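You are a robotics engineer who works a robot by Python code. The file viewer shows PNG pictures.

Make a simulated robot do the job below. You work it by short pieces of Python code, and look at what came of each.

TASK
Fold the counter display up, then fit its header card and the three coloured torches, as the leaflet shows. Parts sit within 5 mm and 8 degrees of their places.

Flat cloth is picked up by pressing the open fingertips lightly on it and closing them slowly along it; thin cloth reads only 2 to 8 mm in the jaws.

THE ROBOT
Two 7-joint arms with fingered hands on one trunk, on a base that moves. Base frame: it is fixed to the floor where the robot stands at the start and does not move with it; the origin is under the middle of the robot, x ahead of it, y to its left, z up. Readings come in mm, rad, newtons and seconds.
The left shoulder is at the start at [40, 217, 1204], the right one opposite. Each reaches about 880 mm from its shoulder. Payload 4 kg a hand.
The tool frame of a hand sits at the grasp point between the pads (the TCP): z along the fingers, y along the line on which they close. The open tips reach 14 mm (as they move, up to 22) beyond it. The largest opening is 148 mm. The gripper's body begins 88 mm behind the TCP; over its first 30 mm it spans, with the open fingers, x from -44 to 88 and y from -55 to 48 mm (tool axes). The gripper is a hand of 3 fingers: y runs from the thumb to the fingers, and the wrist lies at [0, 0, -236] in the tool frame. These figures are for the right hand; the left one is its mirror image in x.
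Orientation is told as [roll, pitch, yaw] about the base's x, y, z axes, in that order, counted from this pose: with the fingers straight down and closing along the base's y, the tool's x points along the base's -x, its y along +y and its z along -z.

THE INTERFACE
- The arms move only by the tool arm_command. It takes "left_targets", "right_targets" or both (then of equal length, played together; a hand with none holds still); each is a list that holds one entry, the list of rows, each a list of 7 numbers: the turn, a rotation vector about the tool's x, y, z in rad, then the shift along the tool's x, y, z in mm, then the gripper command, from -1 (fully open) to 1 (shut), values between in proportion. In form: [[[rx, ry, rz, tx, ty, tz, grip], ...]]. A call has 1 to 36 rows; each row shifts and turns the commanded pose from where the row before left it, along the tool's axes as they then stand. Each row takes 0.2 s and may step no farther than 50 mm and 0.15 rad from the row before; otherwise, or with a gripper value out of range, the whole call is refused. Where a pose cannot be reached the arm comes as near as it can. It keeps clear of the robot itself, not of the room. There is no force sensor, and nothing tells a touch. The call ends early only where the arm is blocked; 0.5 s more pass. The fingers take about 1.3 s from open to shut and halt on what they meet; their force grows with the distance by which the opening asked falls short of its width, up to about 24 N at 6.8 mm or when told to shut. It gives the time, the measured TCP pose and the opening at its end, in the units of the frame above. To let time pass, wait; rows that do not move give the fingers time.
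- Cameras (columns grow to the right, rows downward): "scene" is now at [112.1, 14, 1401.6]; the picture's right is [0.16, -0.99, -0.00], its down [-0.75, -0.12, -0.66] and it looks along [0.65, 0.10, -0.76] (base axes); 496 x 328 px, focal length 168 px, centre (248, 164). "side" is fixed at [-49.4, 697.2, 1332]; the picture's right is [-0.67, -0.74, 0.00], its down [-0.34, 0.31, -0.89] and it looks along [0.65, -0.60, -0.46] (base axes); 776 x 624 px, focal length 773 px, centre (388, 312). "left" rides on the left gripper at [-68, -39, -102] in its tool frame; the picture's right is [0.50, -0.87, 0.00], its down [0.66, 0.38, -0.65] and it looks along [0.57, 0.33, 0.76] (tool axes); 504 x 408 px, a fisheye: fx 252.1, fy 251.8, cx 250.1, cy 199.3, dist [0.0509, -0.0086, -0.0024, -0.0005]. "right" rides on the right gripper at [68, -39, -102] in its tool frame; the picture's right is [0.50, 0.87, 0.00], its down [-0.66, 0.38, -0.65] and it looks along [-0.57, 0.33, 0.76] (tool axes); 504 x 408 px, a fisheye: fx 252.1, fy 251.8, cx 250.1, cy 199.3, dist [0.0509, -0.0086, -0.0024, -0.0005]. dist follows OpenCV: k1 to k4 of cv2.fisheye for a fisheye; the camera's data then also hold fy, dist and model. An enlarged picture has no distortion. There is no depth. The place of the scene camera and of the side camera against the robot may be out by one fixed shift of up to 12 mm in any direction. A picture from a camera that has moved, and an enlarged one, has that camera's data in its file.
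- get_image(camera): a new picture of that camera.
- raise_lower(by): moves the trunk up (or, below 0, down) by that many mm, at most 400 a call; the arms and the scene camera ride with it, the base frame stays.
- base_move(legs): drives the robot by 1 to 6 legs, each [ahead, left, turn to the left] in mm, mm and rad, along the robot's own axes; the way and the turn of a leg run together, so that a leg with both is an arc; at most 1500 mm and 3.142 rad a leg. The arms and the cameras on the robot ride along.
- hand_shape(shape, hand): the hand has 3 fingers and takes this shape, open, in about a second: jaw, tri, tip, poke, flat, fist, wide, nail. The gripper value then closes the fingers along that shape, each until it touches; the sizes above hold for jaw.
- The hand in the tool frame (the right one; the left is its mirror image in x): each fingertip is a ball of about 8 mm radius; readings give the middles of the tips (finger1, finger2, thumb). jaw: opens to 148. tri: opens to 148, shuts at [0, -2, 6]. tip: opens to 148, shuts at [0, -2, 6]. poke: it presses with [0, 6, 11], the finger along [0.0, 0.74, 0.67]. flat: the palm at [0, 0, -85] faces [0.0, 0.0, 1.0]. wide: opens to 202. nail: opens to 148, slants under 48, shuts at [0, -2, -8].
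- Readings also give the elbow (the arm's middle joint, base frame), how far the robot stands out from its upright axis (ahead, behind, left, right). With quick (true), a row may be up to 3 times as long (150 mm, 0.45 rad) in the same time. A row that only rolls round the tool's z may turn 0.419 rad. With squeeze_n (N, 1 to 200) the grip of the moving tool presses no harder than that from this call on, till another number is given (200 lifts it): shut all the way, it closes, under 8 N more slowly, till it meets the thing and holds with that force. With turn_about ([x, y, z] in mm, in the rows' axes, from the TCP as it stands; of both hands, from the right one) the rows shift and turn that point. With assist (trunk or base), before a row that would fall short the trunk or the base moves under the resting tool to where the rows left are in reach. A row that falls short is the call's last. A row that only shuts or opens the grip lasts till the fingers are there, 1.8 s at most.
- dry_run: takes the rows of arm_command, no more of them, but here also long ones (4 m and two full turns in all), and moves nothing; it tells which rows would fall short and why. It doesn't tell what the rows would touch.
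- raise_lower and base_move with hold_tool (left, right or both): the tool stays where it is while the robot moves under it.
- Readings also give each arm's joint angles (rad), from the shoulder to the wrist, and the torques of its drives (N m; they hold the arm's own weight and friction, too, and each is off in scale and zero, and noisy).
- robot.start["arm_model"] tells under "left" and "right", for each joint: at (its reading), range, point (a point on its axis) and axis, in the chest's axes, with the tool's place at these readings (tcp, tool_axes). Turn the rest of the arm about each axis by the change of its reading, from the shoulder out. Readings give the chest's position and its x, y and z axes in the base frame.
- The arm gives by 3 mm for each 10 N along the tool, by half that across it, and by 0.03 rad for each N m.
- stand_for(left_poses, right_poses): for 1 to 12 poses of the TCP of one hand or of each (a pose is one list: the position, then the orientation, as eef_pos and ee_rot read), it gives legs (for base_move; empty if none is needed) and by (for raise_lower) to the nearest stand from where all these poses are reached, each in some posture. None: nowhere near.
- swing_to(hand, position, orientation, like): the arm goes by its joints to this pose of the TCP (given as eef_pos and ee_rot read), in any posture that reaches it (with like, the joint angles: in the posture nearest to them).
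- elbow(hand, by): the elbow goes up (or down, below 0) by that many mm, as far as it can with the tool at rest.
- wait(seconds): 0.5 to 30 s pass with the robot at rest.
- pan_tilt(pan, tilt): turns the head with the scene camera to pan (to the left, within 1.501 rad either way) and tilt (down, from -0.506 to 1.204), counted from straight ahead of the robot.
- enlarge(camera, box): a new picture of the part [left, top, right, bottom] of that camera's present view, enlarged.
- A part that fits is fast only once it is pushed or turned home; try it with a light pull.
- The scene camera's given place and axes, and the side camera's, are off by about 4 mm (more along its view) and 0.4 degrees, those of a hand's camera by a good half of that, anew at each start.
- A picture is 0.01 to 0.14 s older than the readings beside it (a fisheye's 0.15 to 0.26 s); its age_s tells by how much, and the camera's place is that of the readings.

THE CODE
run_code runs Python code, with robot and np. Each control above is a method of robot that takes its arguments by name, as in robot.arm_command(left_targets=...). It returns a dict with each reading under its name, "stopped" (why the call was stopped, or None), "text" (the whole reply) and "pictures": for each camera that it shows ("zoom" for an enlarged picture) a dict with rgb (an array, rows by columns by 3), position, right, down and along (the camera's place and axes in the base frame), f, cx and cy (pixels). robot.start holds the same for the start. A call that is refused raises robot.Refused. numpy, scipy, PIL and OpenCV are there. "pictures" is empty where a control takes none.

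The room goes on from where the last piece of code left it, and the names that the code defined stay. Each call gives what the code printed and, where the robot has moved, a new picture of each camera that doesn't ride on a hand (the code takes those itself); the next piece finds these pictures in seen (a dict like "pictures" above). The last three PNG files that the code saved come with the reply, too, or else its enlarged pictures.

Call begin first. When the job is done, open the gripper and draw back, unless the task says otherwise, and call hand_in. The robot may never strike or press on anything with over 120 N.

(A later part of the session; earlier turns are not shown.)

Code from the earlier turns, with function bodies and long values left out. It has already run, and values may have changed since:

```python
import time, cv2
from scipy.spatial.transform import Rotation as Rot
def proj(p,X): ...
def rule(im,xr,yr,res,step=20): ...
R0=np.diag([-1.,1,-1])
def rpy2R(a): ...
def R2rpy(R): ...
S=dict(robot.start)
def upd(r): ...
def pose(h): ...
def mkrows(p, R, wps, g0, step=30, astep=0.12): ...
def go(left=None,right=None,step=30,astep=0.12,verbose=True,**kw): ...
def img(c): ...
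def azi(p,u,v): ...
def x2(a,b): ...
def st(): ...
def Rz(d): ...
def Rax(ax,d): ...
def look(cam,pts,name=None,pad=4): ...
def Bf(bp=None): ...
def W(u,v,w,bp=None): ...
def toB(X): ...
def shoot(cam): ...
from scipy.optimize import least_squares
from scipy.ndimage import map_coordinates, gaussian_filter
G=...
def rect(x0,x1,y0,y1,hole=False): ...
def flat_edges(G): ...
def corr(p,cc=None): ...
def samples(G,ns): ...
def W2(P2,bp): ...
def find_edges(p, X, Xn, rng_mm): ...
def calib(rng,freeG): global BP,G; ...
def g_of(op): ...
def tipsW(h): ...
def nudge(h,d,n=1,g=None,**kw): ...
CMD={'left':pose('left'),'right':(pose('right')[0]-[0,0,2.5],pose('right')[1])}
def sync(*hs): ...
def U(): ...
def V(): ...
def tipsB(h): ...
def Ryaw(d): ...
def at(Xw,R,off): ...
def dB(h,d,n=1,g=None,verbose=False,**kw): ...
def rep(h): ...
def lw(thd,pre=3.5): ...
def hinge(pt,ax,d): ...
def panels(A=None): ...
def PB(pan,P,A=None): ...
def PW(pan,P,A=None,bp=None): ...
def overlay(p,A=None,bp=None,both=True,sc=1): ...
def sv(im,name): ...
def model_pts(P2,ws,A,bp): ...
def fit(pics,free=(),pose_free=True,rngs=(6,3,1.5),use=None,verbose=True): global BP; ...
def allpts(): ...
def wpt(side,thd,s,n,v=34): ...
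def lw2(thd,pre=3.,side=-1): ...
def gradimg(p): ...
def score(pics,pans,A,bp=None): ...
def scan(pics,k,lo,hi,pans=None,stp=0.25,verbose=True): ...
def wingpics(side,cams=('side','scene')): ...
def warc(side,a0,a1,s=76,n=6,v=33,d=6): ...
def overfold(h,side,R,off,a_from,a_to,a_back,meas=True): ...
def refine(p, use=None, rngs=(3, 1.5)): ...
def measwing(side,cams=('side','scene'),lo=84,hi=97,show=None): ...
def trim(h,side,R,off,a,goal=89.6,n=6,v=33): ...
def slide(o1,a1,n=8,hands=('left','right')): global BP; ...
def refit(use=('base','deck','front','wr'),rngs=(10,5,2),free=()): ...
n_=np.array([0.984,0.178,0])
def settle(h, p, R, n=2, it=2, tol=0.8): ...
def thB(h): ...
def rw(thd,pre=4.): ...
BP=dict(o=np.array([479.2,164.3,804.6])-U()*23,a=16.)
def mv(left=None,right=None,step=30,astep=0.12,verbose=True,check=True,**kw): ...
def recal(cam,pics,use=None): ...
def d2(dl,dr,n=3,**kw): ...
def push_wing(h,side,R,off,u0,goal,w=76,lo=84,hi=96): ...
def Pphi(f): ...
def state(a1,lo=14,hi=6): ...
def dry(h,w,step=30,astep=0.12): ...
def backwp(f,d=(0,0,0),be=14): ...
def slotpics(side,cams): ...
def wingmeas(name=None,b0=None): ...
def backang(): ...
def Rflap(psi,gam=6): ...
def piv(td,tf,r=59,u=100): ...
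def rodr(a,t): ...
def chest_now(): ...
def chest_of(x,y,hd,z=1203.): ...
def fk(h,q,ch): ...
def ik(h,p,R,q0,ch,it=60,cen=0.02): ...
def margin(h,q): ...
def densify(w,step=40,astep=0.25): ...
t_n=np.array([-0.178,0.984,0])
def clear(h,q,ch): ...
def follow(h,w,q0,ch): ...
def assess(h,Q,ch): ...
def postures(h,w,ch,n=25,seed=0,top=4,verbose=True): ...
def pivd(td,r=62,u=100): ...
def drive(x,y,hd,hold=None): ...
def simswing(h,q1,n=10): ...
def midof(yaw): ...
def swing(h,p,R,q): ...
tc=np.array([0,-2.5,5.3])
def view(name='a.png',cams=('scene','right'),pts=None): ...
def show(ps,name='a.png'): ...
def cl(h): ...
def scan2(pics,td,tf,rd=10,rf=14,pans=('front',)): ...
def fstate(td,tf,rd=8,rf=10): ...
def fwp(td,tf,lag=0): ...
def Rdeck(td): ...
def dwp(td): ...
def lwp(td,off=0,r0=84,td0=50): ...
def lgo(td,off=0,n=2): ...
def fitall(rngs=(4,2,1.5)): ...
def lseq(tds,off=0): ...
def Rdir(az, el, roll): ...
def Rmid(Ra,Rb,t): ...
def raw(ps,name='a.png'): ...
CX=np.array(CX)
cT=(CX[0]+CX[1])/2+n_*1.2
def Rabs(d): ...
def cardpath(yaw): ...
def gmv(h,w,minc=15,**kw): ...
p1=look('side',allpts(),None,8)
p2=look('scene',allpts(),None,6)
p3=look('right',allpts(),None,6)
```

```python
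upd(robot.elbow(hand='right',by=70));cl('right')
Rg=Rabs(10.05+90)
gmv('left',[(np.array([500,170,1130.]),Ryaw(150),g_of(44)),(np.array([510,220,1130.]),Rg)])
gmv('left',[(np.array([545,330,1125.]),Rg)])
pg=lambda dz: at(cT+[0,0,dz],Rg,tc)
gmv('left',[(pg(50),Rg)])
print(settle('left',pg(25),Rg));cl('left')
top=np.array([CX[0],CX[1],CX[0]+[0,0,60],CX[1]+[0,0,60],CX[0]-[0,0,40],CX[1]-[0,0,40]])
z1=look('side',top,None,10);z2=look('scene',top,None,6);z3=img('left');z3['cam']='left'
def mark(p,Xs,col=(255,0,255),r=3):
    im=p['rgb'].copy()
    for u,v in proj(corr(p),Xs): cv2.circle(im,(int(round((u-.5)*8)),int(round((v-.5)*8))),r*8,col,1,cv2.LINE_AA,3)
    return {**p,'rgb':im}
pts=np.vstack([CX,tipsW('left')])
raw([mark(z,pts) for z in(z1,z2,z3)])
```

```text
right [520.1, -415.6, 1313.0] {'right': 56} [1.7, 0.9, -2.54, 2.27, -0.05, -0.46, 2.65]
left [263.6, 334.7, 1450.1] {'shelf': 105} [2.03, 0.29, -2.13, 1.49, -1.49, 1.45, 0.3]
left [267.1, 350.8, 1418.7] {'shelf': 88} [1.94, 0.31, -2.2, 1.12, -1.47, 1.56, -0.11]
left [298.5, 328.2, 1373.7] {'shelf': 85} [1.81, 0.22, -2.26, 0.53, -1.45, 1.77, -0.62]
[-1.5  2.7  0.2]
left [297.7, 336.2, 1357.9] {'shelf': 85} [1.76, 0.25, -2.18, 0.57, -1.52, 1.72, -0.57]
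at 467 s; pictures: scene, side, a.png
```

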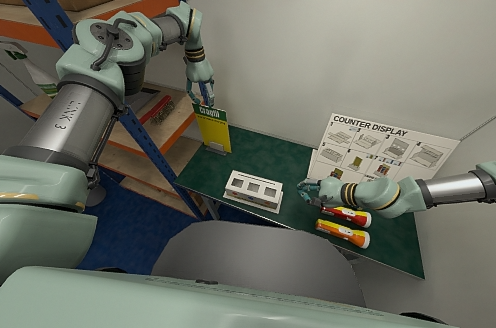

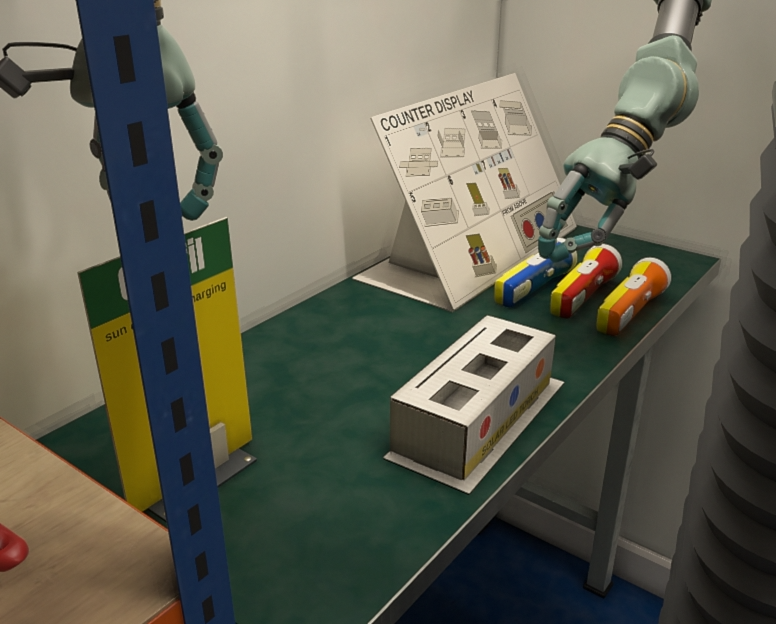

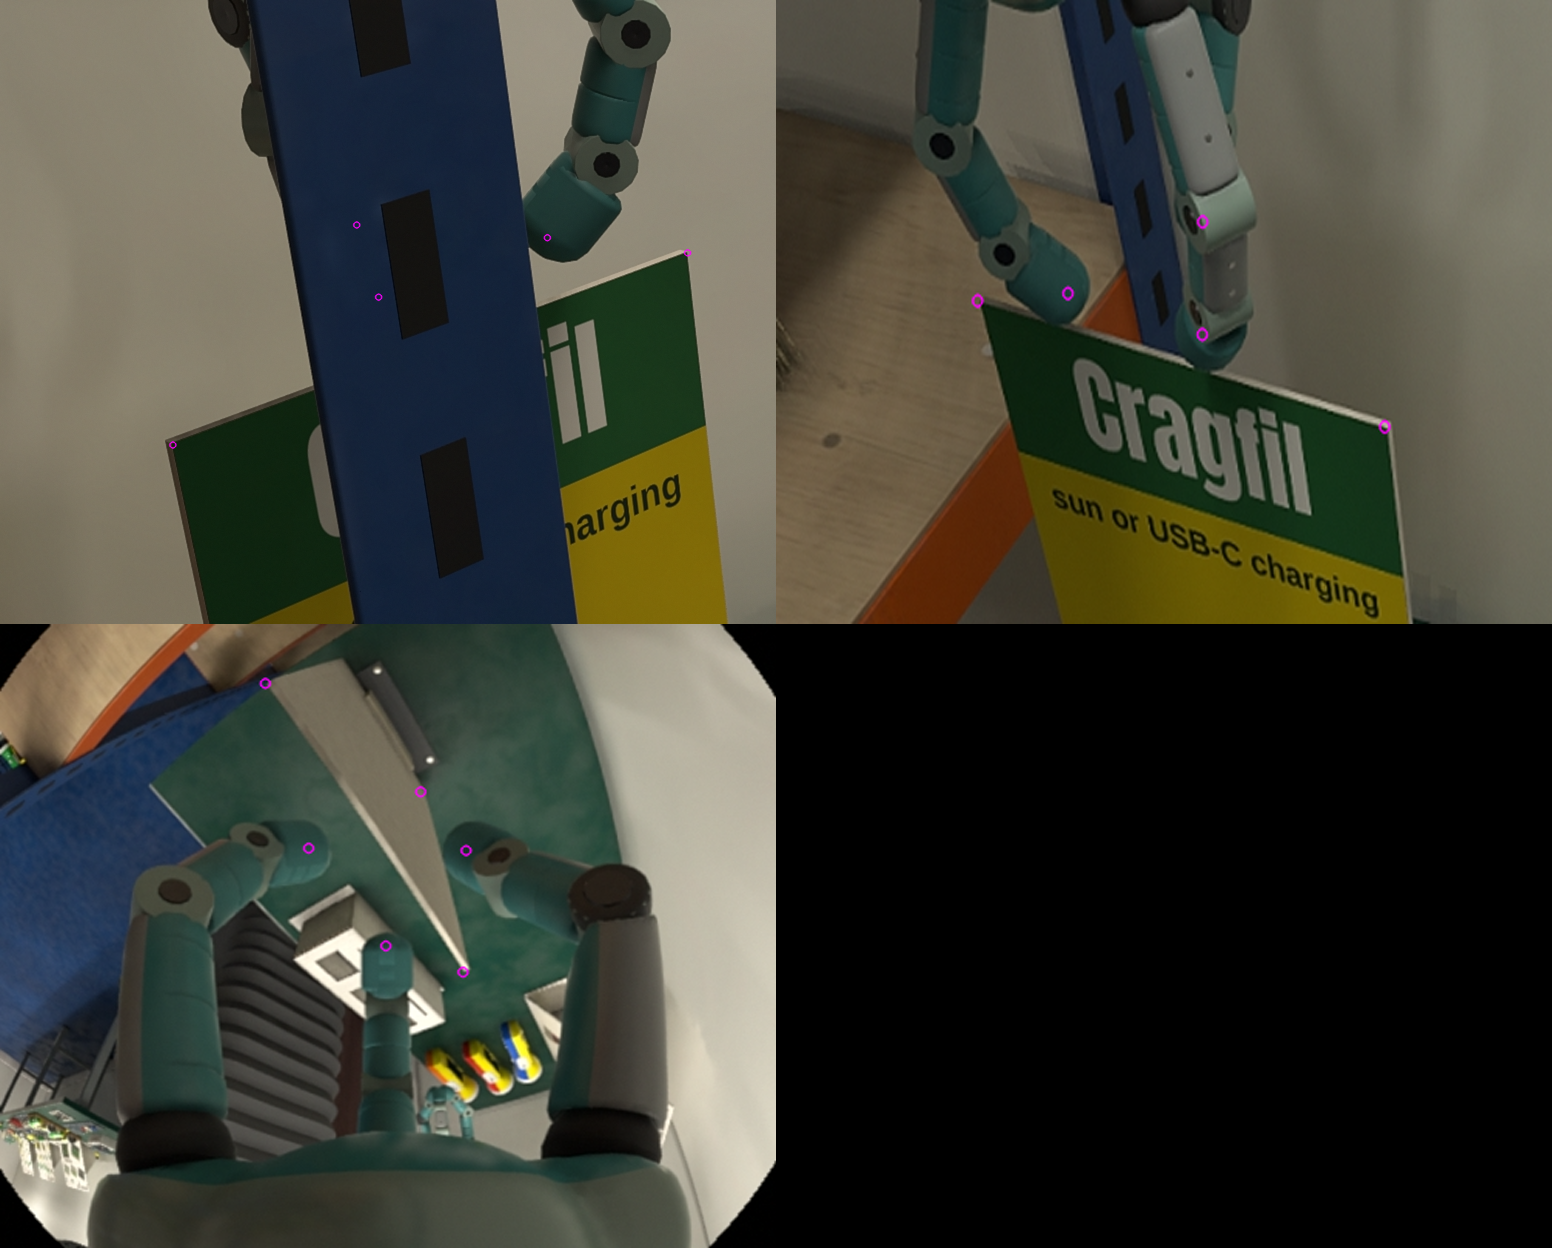

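```python
print(settle('left',pg(-25)-n_*0.3,Rg,n=3)@Bf().T@np.stack([n_,t_n,[0,0,1]],1));cl('left')
mv(left=[(None,None,g_of(14),3)],verbose=False);print(S['left_fingertips'],(tipsW('left')-cT)@np.stack([n_,t_n,[0,0,1]],1))
sv(look('left',np.vstack([tipsW('left'),CX[1:]]),None,30)['rgb'],'a.png')
mv(left=[(None,None,1,4)],verbose=False,squeeze_n=200);print(S['left_opening'],S['left_fingertips'],(tipsW('left')-cT)@np.stack([n_,t_n,[0,0,1]],1))
z2=look('scene',top,None,6);z3=img('left');z3['cam']='left'
raw([mark(z,CX) for z in(z2,z3)],'b.png')
```

```text
[0.2 0.  1.1]
left [294.7, 340.9, 1331.4] {'shelf': 85} [1.69, 0.26, -2.16, 0.6, -1.52, 1.62, -0.5]
[[-7.7, 4.1, 2.9], [6.5, 4.0, 3.0], [0.5, -12.6, 5.2]] [[ -6.6   7.6 -21.9]
 [ -6.5  -6.6 -21.9]
 [ 10.1  -0.7 -24.1]]
11.4 [[-5.4, 3.6, 1.6], [5.4, 4.8, 2.8], [0.2, -8.6, 4.4]] [[ -6.3   5.2 -20.7]
 [ -7.6  -5.6 -21.9]
 [  5.9  -0.5 -23.5]]
at 472 s; pictures: scene, side, a.png, b.png
```

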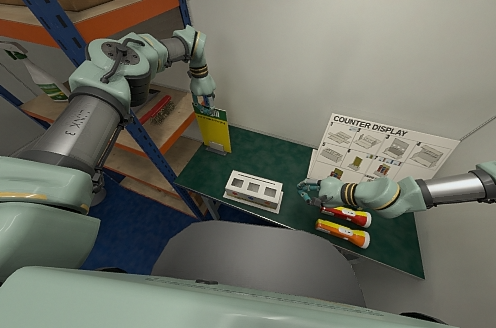

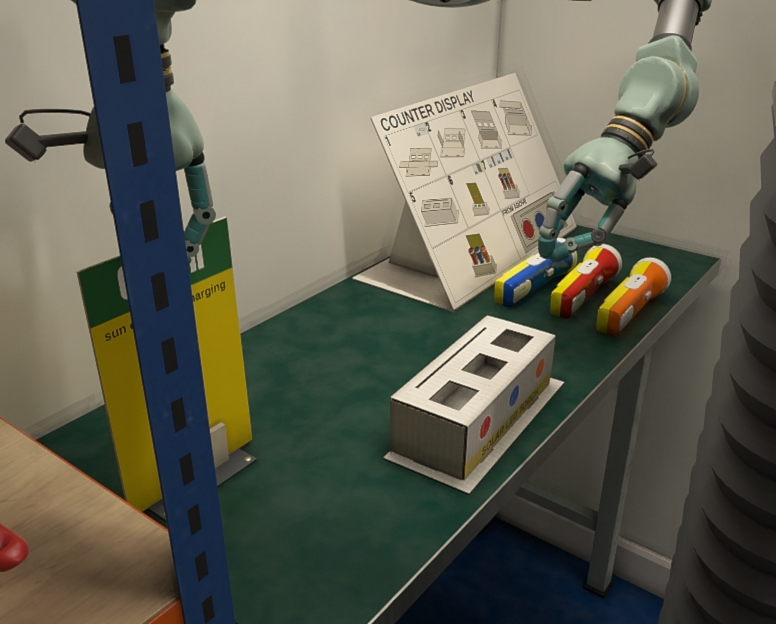

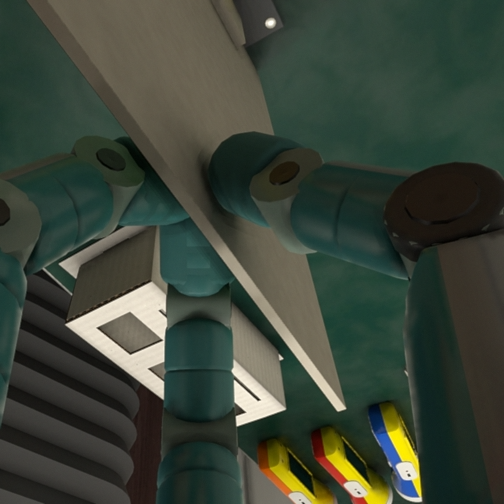

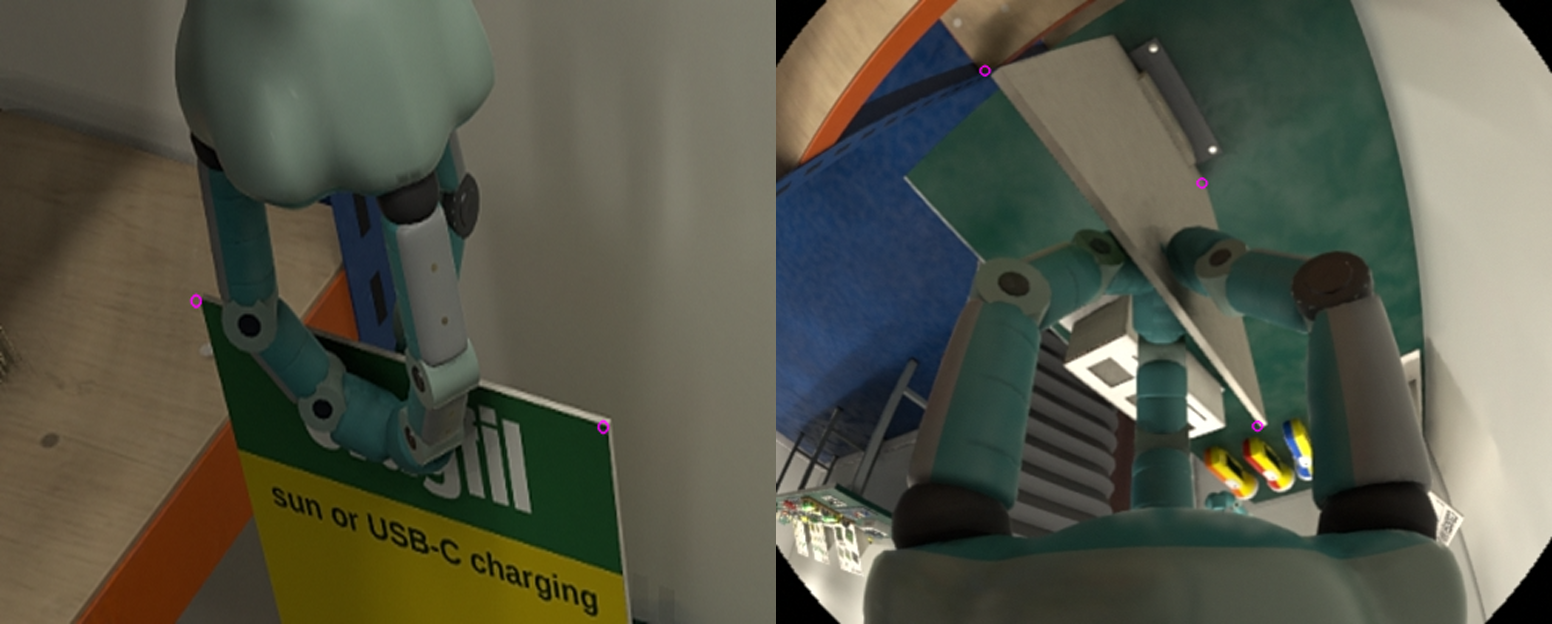

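```python
p0=CMD['left'][0].copy()
mv(left=[(p0+[0,0,15],Rg,None,3)],verbose=False);rep('left')
za=look('side',np.array([CX[1],CX[2],CX[0]]),None,40)
mv(left=[(p0+n_*0.5+[0,0,70],Rg,None,7)],verbose=False);rep('left');cl('left')
zb=look('side',np.array([CX[1],CX[2],CX[0]])+[0,0,40],None,40)
z3=img('left');z3['cam']='left'
raw([za,zb,look('scene',np.array([CX[1],CX[2],CX[0]])+[0,0,40],None,20),z3])
```

```text
cmd [-259.2  144.4  258.6] B [-260.9  144.5  258.2] tipz [256.6 255.  253.8] [[-5.4, 3.6, 1.6], [4.8, 4.0, 3.2], [0.2, -8.6, 4.4]] [22.6 -0.5  4.2 -2.8]
cmd [-259.2  144.9  313.6] B [-259.4  143.1  316. ] tipz [314.4 312.8 311.6] [[-5.4, 3.6, 1.6], [4.8, 4.0, 3.2], [0.2, -8.6, 4.4]] [22.2 -0.7  4.  -2.9]
left [291.5, 340.0, 1374.8] {'shelf': 86} [1.8, 0.26, -2.18, 0.6, -1.53, 1.76, -0.56]
at 475 s; pictures: scene, side, a.png
```

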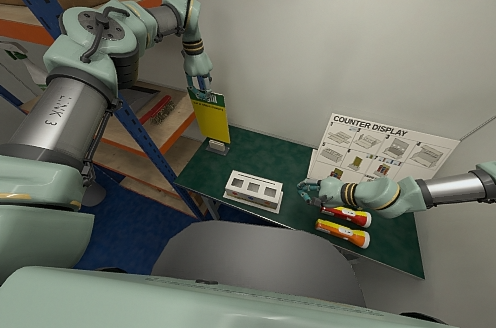

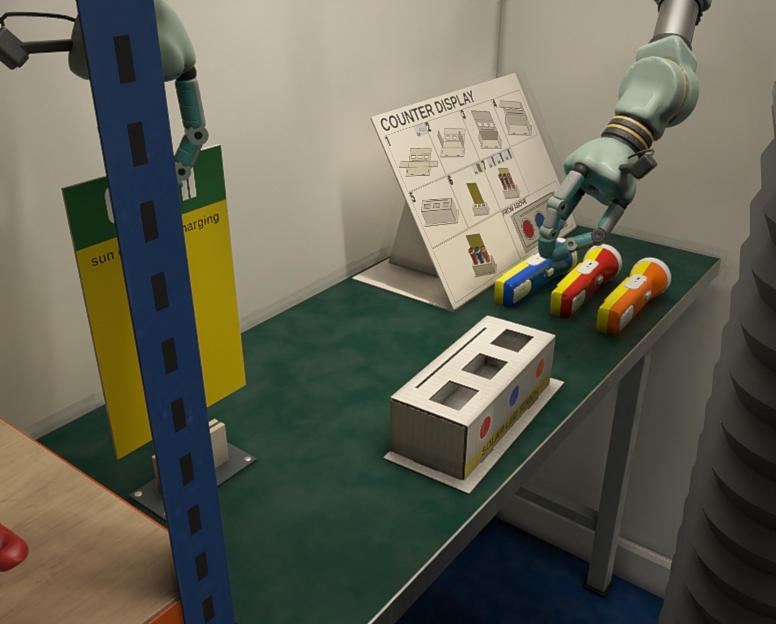

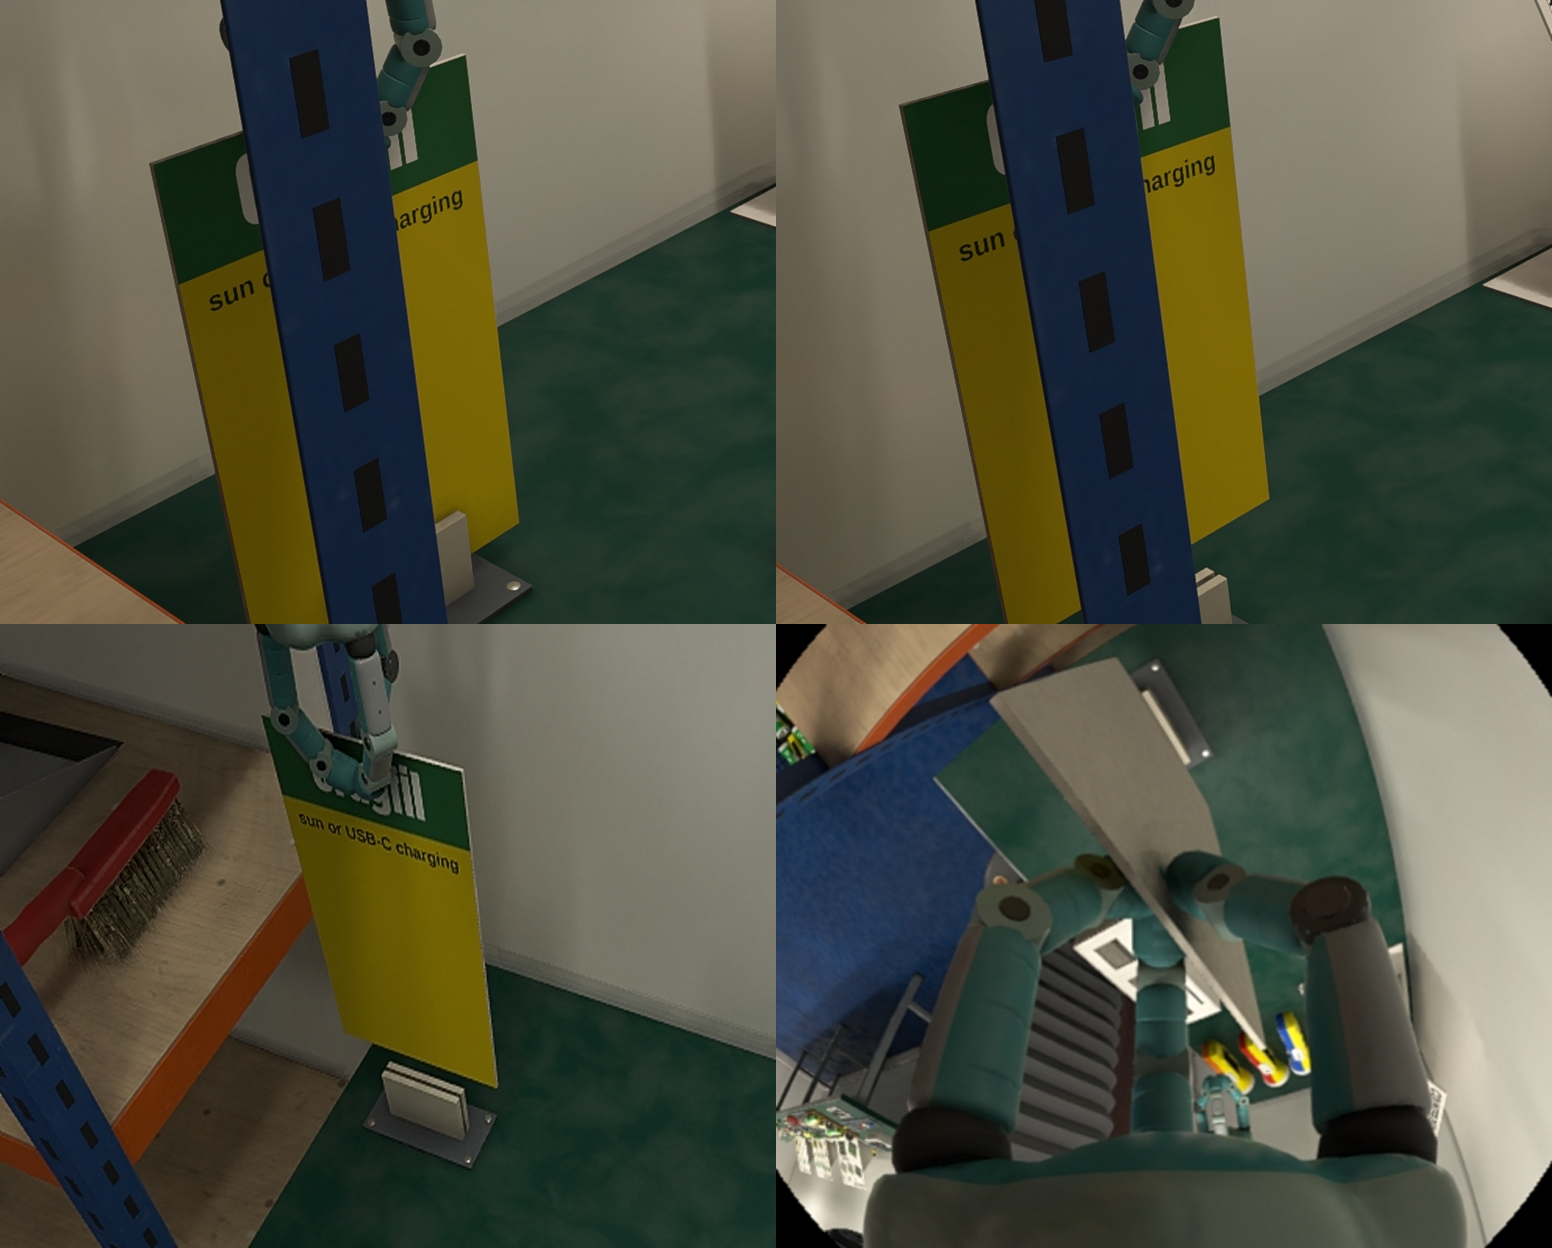

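```python
Rs=Ryaw(90)
gmv('left',[(CMD['left'][0]+[0,0,28],Rg,None,3)])
ps_=at(W(0,-14,333),Rs,tc)
gmv('left',[((CMD['left'][0]+ps_)/2,Rmid(Rg,Rs,.5),None,8)])
gmv('left',[(ps_,Rs,None,8)])
upd(robot.wait(seconds=0.7));rep('left')
bot=np.array([W(-90,-14,60),W(90,-14,60),W(-90,-14,110),W(90,-14,110)])
z3=look('left',bot,None,10)
raw([look('side',bot,None,10),look('scene',bot,None,6),z3,look('right',bot,None,10)])
```

```text
left [292.5, 331.7, 1381.4] {'shelf': 86} [1.83, 0.23, -2.2, 0.54, -1.54, 1.84, -0.64]
left [252.0, 359.0, 1436.5] {'shelf': 83} [1.99, 0.36, -2.08, 1.36, -1.58, 1.59, 0.15]
left [273.1, 317.9, 1454.8] {} [2.03, 0.24, -1.97, 1.71, -1.59, 1.49, 0.69]
cmd [  0.  -16.5 338.3] B [ -2.2 -17.  337.6] tipz [336.  335.4 333.2] [[-5.4, 3.6, 1.6], [4.9, 3.8, 2.2], [0.2, -8.6, 4.4]] [17.3  1.8  7.  -1.9]
at 483 s; pictures: scene, side, a.png
```

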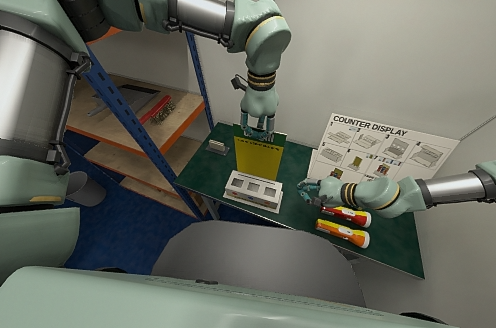

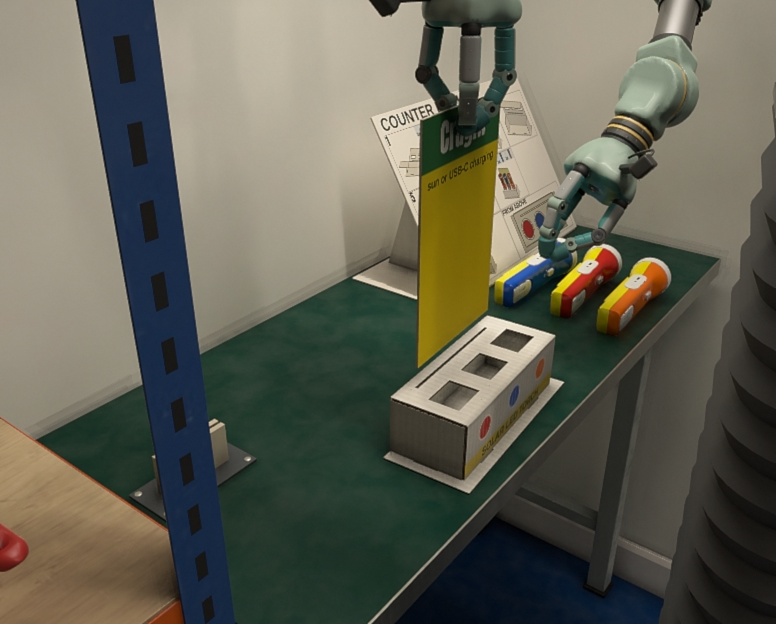

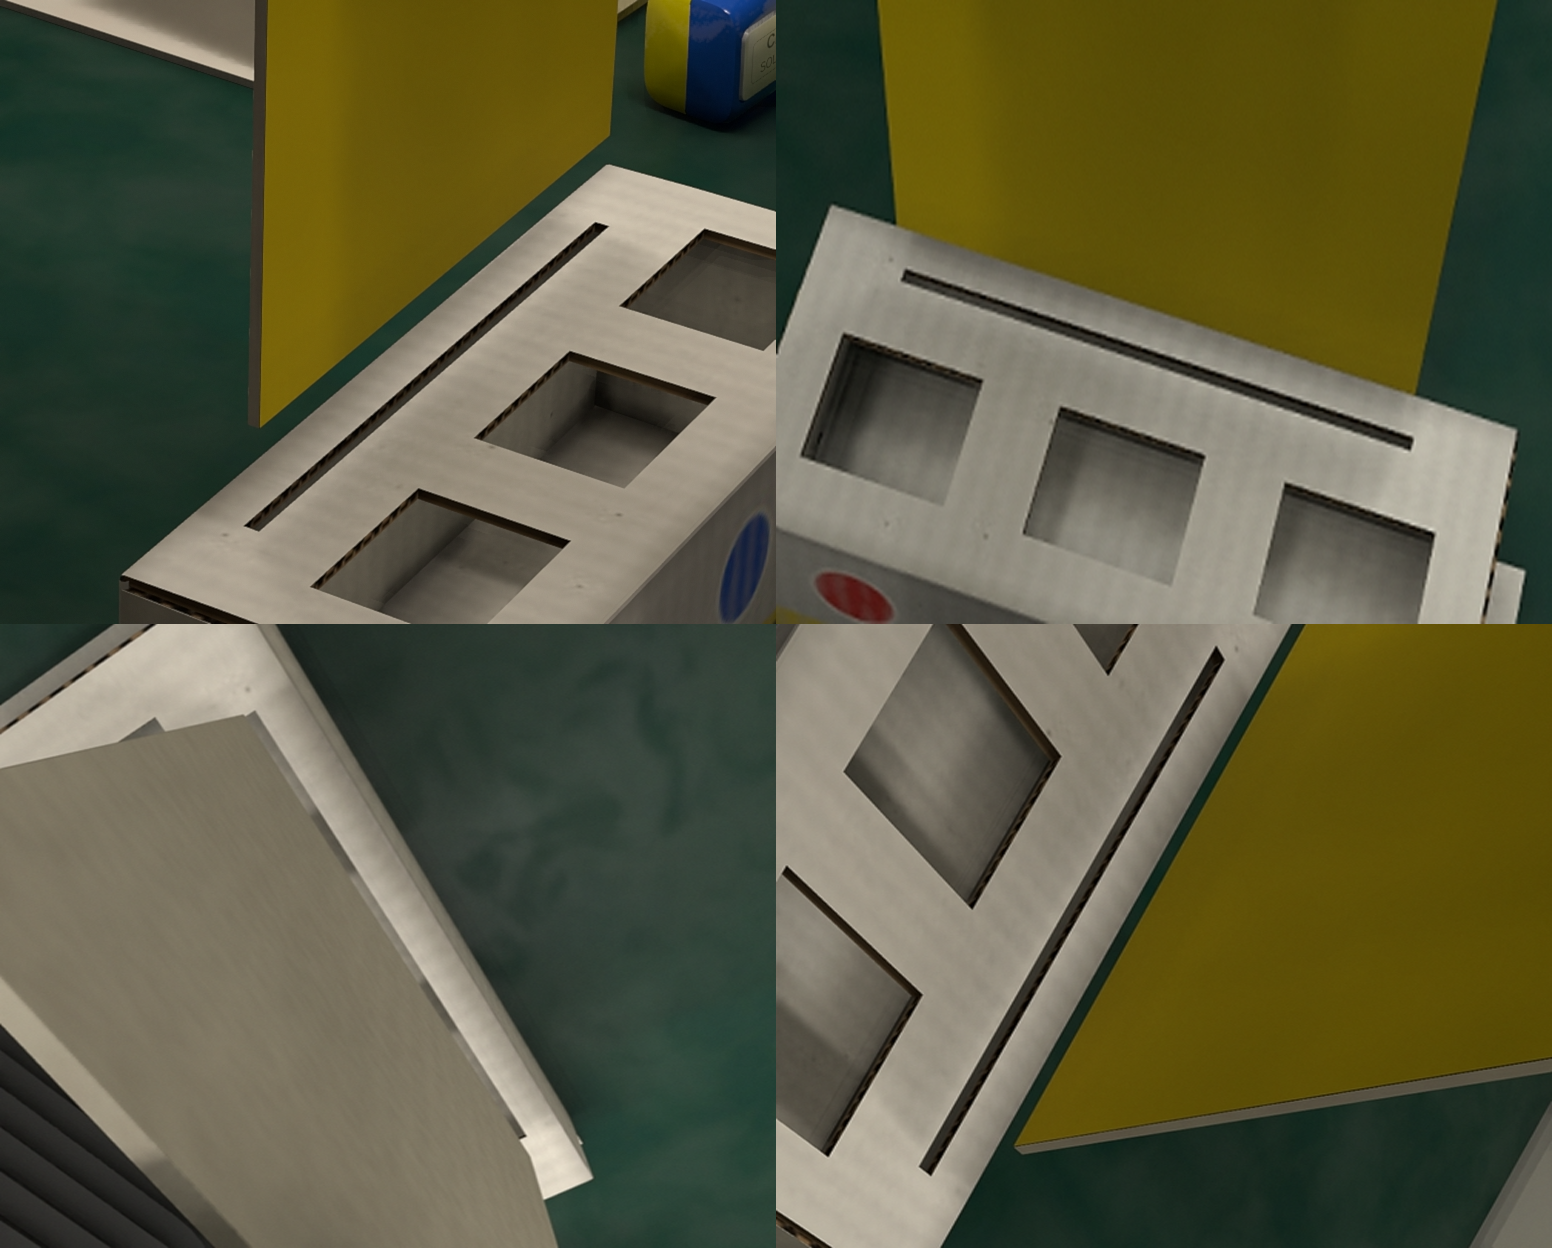

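```python
KP=np.array([0,-15.2,95,0,0,0.])  # bottom centre of front face (B), rot about u,v,w (deg)
def cardpts(x,P): return BP['o']+(x[:3]+P@Rot.from_rotvec(np.radians(x[3:])).as_matrix().T)@Bf().T
def cardsamp(hmin=2):
    P=[];T=[];N=[]
    for u in np.arange(-76,77,4.):
        if hmin<=2: P.append([u,0,0]);T.append([1,0,0]);N.append([0,0,-1])
    for h in np.arange(max(3,hmin),200,4.):
        for s in(-1,1): P.append([80*s,0,h]);T.append([0,0,1]);N.append([s,0,0])
    return np.array(P),np.array(T),np.array(N)
def cardfit(pics,rngs=(5,2,1),hmin=2):
    global KP
    P,T,N=cardsamp(hmin)
    for rng in rngs:
        D=[]
        for p in pics:
            q=corr(p);X=cardpts(KP,P);uv=proj(q,X);ut=proj(q,cardpts(KP,P+T))-uv;un=proj(q,cardpts(KP,P+N))-uv
            n=np.c_[ut[:,1],-ut[:,0]];n/=np.linalg.norm(n,axis=1)[:,None];n*=np.sign((n*un).sum(1))[:,None]
            scl=q['f']/np.linalg.norm(X-q['position'],axis=1)
            im=p['rgb'].astype(float);Y=gaussian_filter(np.clip(im[...,0]-im[...,2],0,None),0.7);h,w=Y.shape
            idx=[];obs=[]
            for i in range(len(uv)):
                L=min(40,max(4,rng*scl[i]));s=np.arange(-L,L+.01,.25);pp=uv[i]+s[:,None]*n[i]
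                if pp.min()<2 or pp[:,0].max()>w-2 or pp[:,1].max()>h-2: continue
                v=map_coordinates(Y,[pp[:,1]-.5,pp[:,0]-.5],order=1);d=gaussian_filter(-np.gradient(v),2);k=d.argmax()
                if k<4 or k>len(s)-5 or d[k]<2 or v[max(0,k-10)]<50: continue
                idx.append(i);obs.append(pp[k])
            if idx: D.append((q,np.array(idx),np.array(obs),n[idx],scl[idx]))
        x0=KP.copy()
        f=lambda x:np.concatenate([((proj(q,cardpts(x,P[i]))-o)*n).sum(1)/s for q,i,o,n,s in D]+[(x-x0)*0.02])
        s=least_squares(f,KP,loss='cauchy',f_scale=0.3);KP=s.x
    c=toB(cardpts(KP,np.array([[-80,1.2,0],[80,1.2,0.]])));sl=toB(PW('deck',[[-G['cs'],G['H']+14,-3],[G['cs'],G['H']+14,-3]]))
    print('card',np.round(KP,2).tolist(),'L',np.round(c[0],2).tolist(),'R',np.round(c[1],2).tolist(),'slot',np.round(sl[0],2).tolist(),[len(d[1]) for d in D],np.median(np.abs(s.fun)).round(2))
def cardlook(hmin=2,refitbox=True):
    box=np.array([W(-112,5,60),W(112,5,60),W(-112,-92,60),W(112,-92,60),W(-90,-14,200),W(90,-14,200)])
    a=look('side',box,None,6);b=look('scene',box,None,4);c=look('right',bot,None,20)
    if refitbox: fit([a,b],use=['base','deck'],rngs=(2,1.2),verbose=False)
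    for p in(a,b,c): refine(p,['deck'],rngs=(4,2,1) if p is c else (1.5,1))
    cardfit([a,b,c],hmin=hmin);return a,b,c
pa,pb,pc=cardlook();print(BP)
cardfit([pa,pb]);cardfit([pa,pc]);cardfit([pb,pc])
```

```text
card [-1.14, -15.91, 95.48, -0.26, 0.03, 0.15] L [-81.14, -14.92, 95.51] R [78.86, -14.51, 95.44] slot [-81.12, -14.48, 69.78] [110, 121, 61] 0.09
{'o': array([489.3, 132.3, 804.6]), 'a': np.float64(14.031558250125212)}
card [-1.09, -15.87, 95.5, -0.3, 0.02, 0.2] L [-81.09, -14.95, 95.52] R [78.91, -14.39, 95.47] slot [-81.12, -14.48, 69.78] [109, 121] 0.02
card [-1.32, -15.98, 95.53, -0.32, 0.05, 0.2] L [-81.32, -15.05, 95.59] R [78.68, -14.51, 95.45] slot [-81.12, -14.48, 69.78] [109, 61] 0.01
card [-1.05, -15.85, 95.36, 0.04, 0.03, 0.14] L [-81.05, -14.85, 95.41] R [78.95, -14.45, 95.31] slot [-81.12, -14.48, 69.78] [121, 62] 0.02
at 483 s; pictures: 1483_zoom.png, 1485_zoom.png, 1487_zoom.png
```

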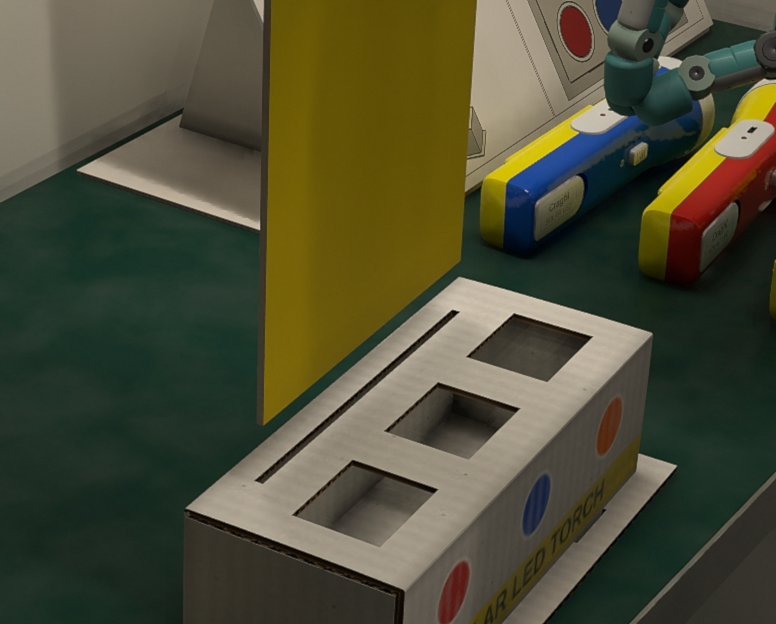

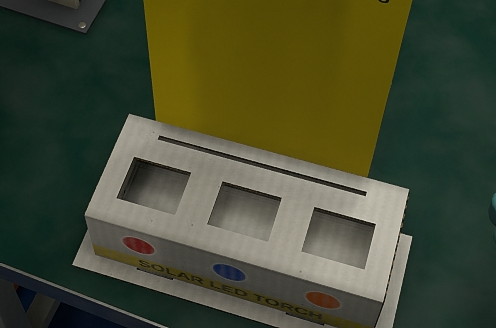

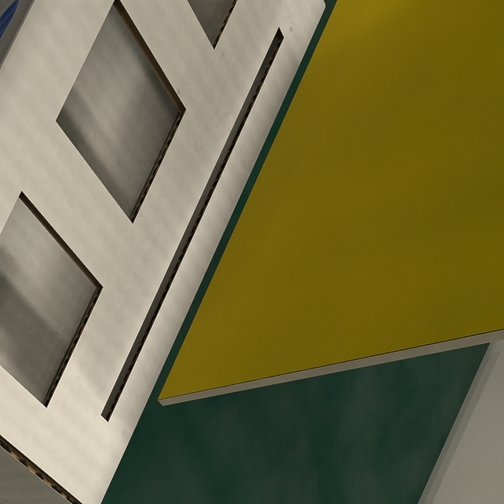

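```python
def cardgo(wt,n=3,gain=1.0,rot=True):
    global KP
    d=np.array([0-KP[0],-15.64-KP[1],wt-KP[2]]);d[:2]*=gain
    p,R=CMD['left']
    if rot: R=Rz(-KP[5]*0.8)@R
    mv(left=[(p+Bf()@d,R,None,n)],verbose=False);upd(robot.wait(seconds=0.5))
    KP[:3]+=d;rep('left')
cardgo(74,4);cardlook()
cardgo(72,2,0.8);pa,pb,pc=cardlook()
raw([pa,pc])
```

```text
cmd [  1.1 -16.3 316.9] B [  0.8 -15.9 317.9] tipz [316.3 315.7 313.5] [[-5.4, 3.6, 1.6], [4.9, 3.8, 2.2], [0.2, -8.6, 4.4]] [17.6  1.3  7.1 -1.8]
card [1.61, -14.63, 75.0, -0.24, 0.01, 0.12] L [-78.39, -13.59, 75.01] R [81.61, -13.26, 74.98] slot [-81.12, -14.48, 69.78] [119, 128, 72] 0.1
cmd [ -0.2 -16.9 313.9] B [ -0.6 -15.6 315.4] tipz [313.8 313.2 311. ] [[-5.4, 3.6, 1.6], [4.9, 3.8, 2.2], [0.2, -8.6, 4.4]] [17.6  1.4  7.1 -1.7]
card [0.89, -14.53, 72.26, -0.18, -0.0, 0.1] L [-79.12, -13.47, 72.25] R [80.88, -13.19, 72.26] slot [-81.12, -14.48, 69.78] [120, 128, 73] 0.11
at 485 s; pictures: scene, side, a.png
```

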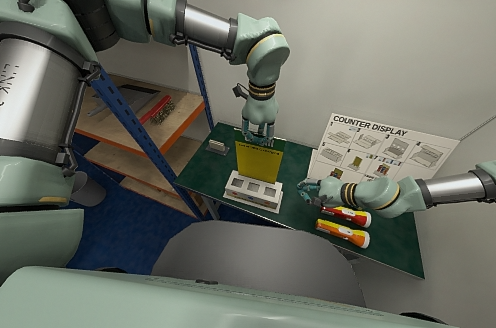

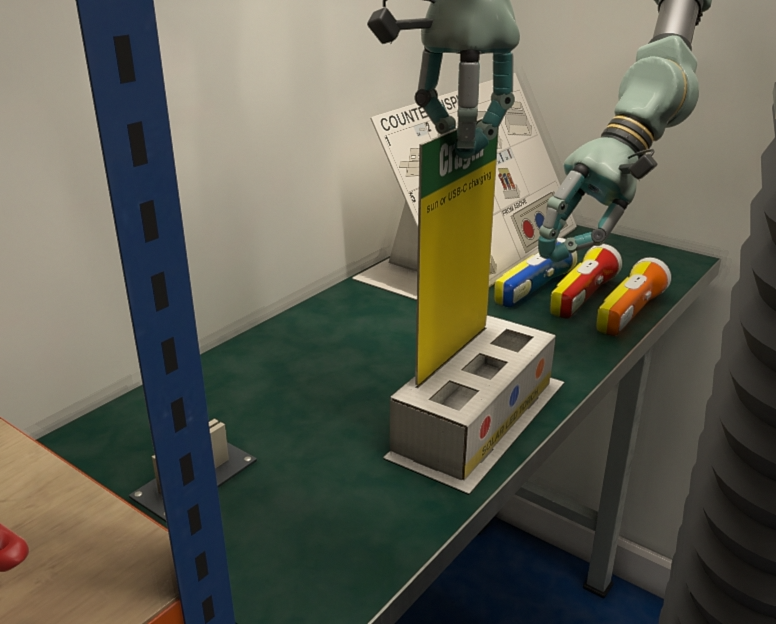

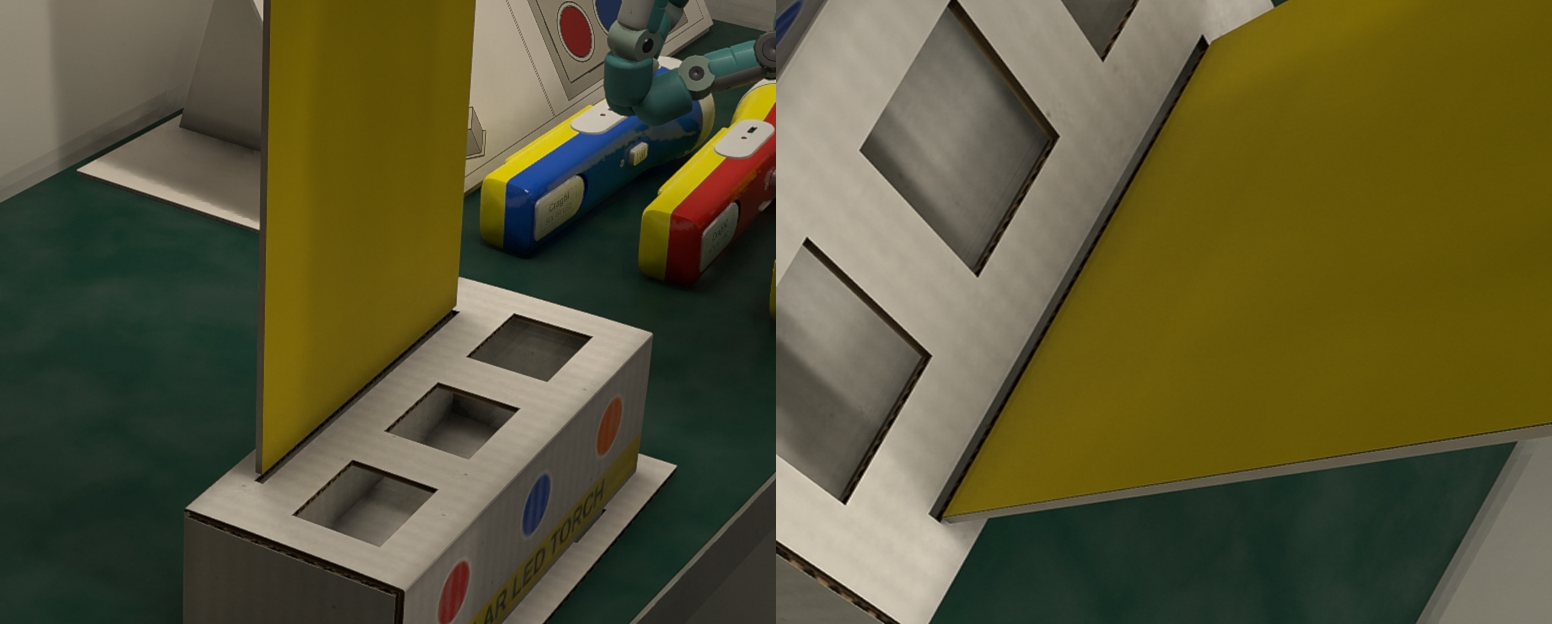

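```python
for i in range(3):
    cardgo(71,2,0.9);pa,pb,pc=cardlook()
    if abs(KP[0])<0.6 and abs(KP[1]+15.64)<0.35: break
raw([look('side',np.array([W(-90,-14,65),W(-50,-14,85)]),None,10),look('right',np.array([W(90,-14,65),W(50,-14,85)]),None,20)])
```

```text
cmd [ -0.9 -18.  312.7] B [ -0.9 -18.  313.7] tipz [312.1 311.5 309.3] [[-5.4, 3.6, 1.6], [4.9, 3.8, 2.2], [0.2, -8.6, 4.4]] [17.9  1.4  7.1 -1.7]
card [0.17, -16.38, 71.27, -0.21, 0.01, 0.12] L [-79.83, -15.34, 71.27] R [80.17, -15.01, 71.25] slot [-81.12, -14.48, 69.78] [121, 129, 72] 0.09
cmd [ -1.1 -17.3 312.4] B [ -0.9 -17.9 313.7] tipz [312.1 311.5 309.3] [[-5.4, 3.6, 1.6], [4.9, 3.8, 2.2], [0.2, -8.6, 4.4]] [17.4  1.   7.1 -1.6]
card [0.18, -16.36, 71.32, -0.2, 0.01, 0.11] L [-79.83, -15.31, 71.33] R [80.17, -15.0, 71.3] slot [-81.12, -14.48, 69.78] [121, 129, 72] 0.09
cmd [ -1.3 -16.6 312.1] B [ -2.4 -15.9 312.4] tipz [310.8 310.2 308. ] [[-5.4, 3.6, 1.6], [4.9, 3.8, 2.2], [0.2, -8.6, 4.4]] [17.7  1.4  7.1 -1.5]
card [-0.72, -15.81, 69.83, -0.36, -0.01, -0.29] L [-80.71, -14.2, 69.8] R [79.29, -15.02, 69.84] slot [-81.12, -14.48, 69.78] [122, 129, 73] 0.11
at 489 s; pictures: scene, side, a.png
```

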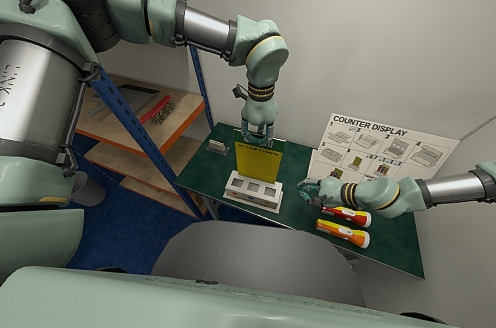

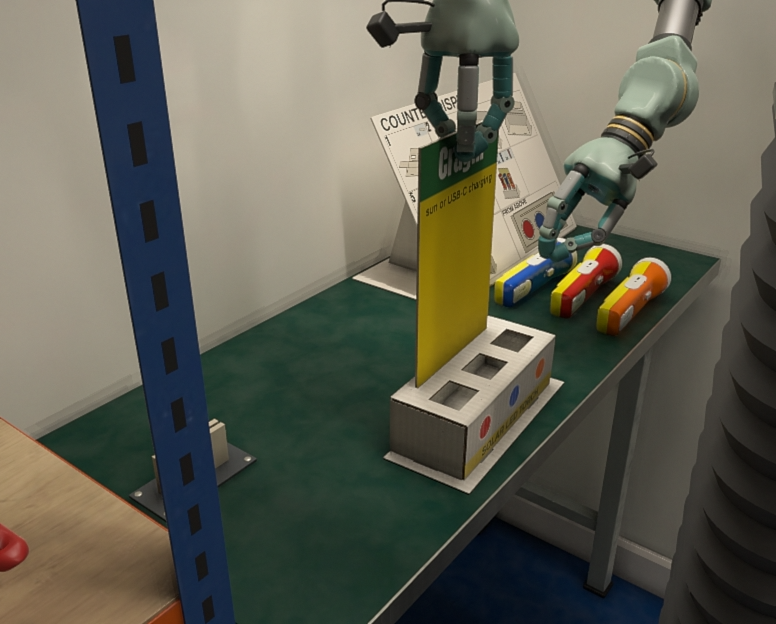

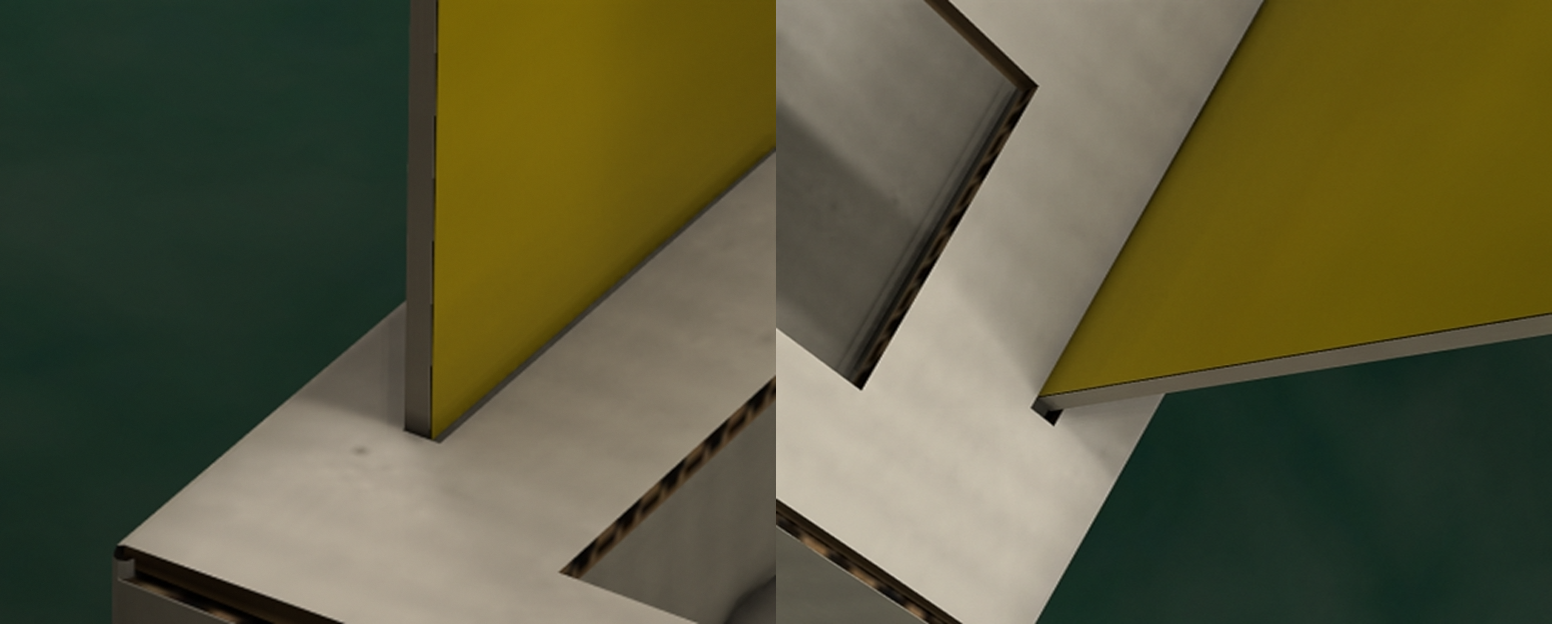

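```python
dB('left',[0.4,0,-3],3);rep('left')
def ends(): return [look('side',np.array([W(-90,-14,65),W(-50,-14,85)]),None,10),look('right',np.array([W(90,-14,65),W(50,-14,85)]),None,20)]
e=ends()
top2=np.array([W(-85,-14,335),W(85,-14,335),W(-85,-14,270),W(85,-14,270)])
raw(e)
```

```text
cmd [ -0.9 -16.6 309.1] B [ -1.1 -17.6 310.1] tipz [308.5 307.9 305.7] [[-5.4, 3.6, 1.6], [4.9, 3.8, 2.2], [0.2, -8.6, 4.4]] [17.1  0.9  6.9 -1.3]
at 490 s; pictures: scene, side, a.png
```

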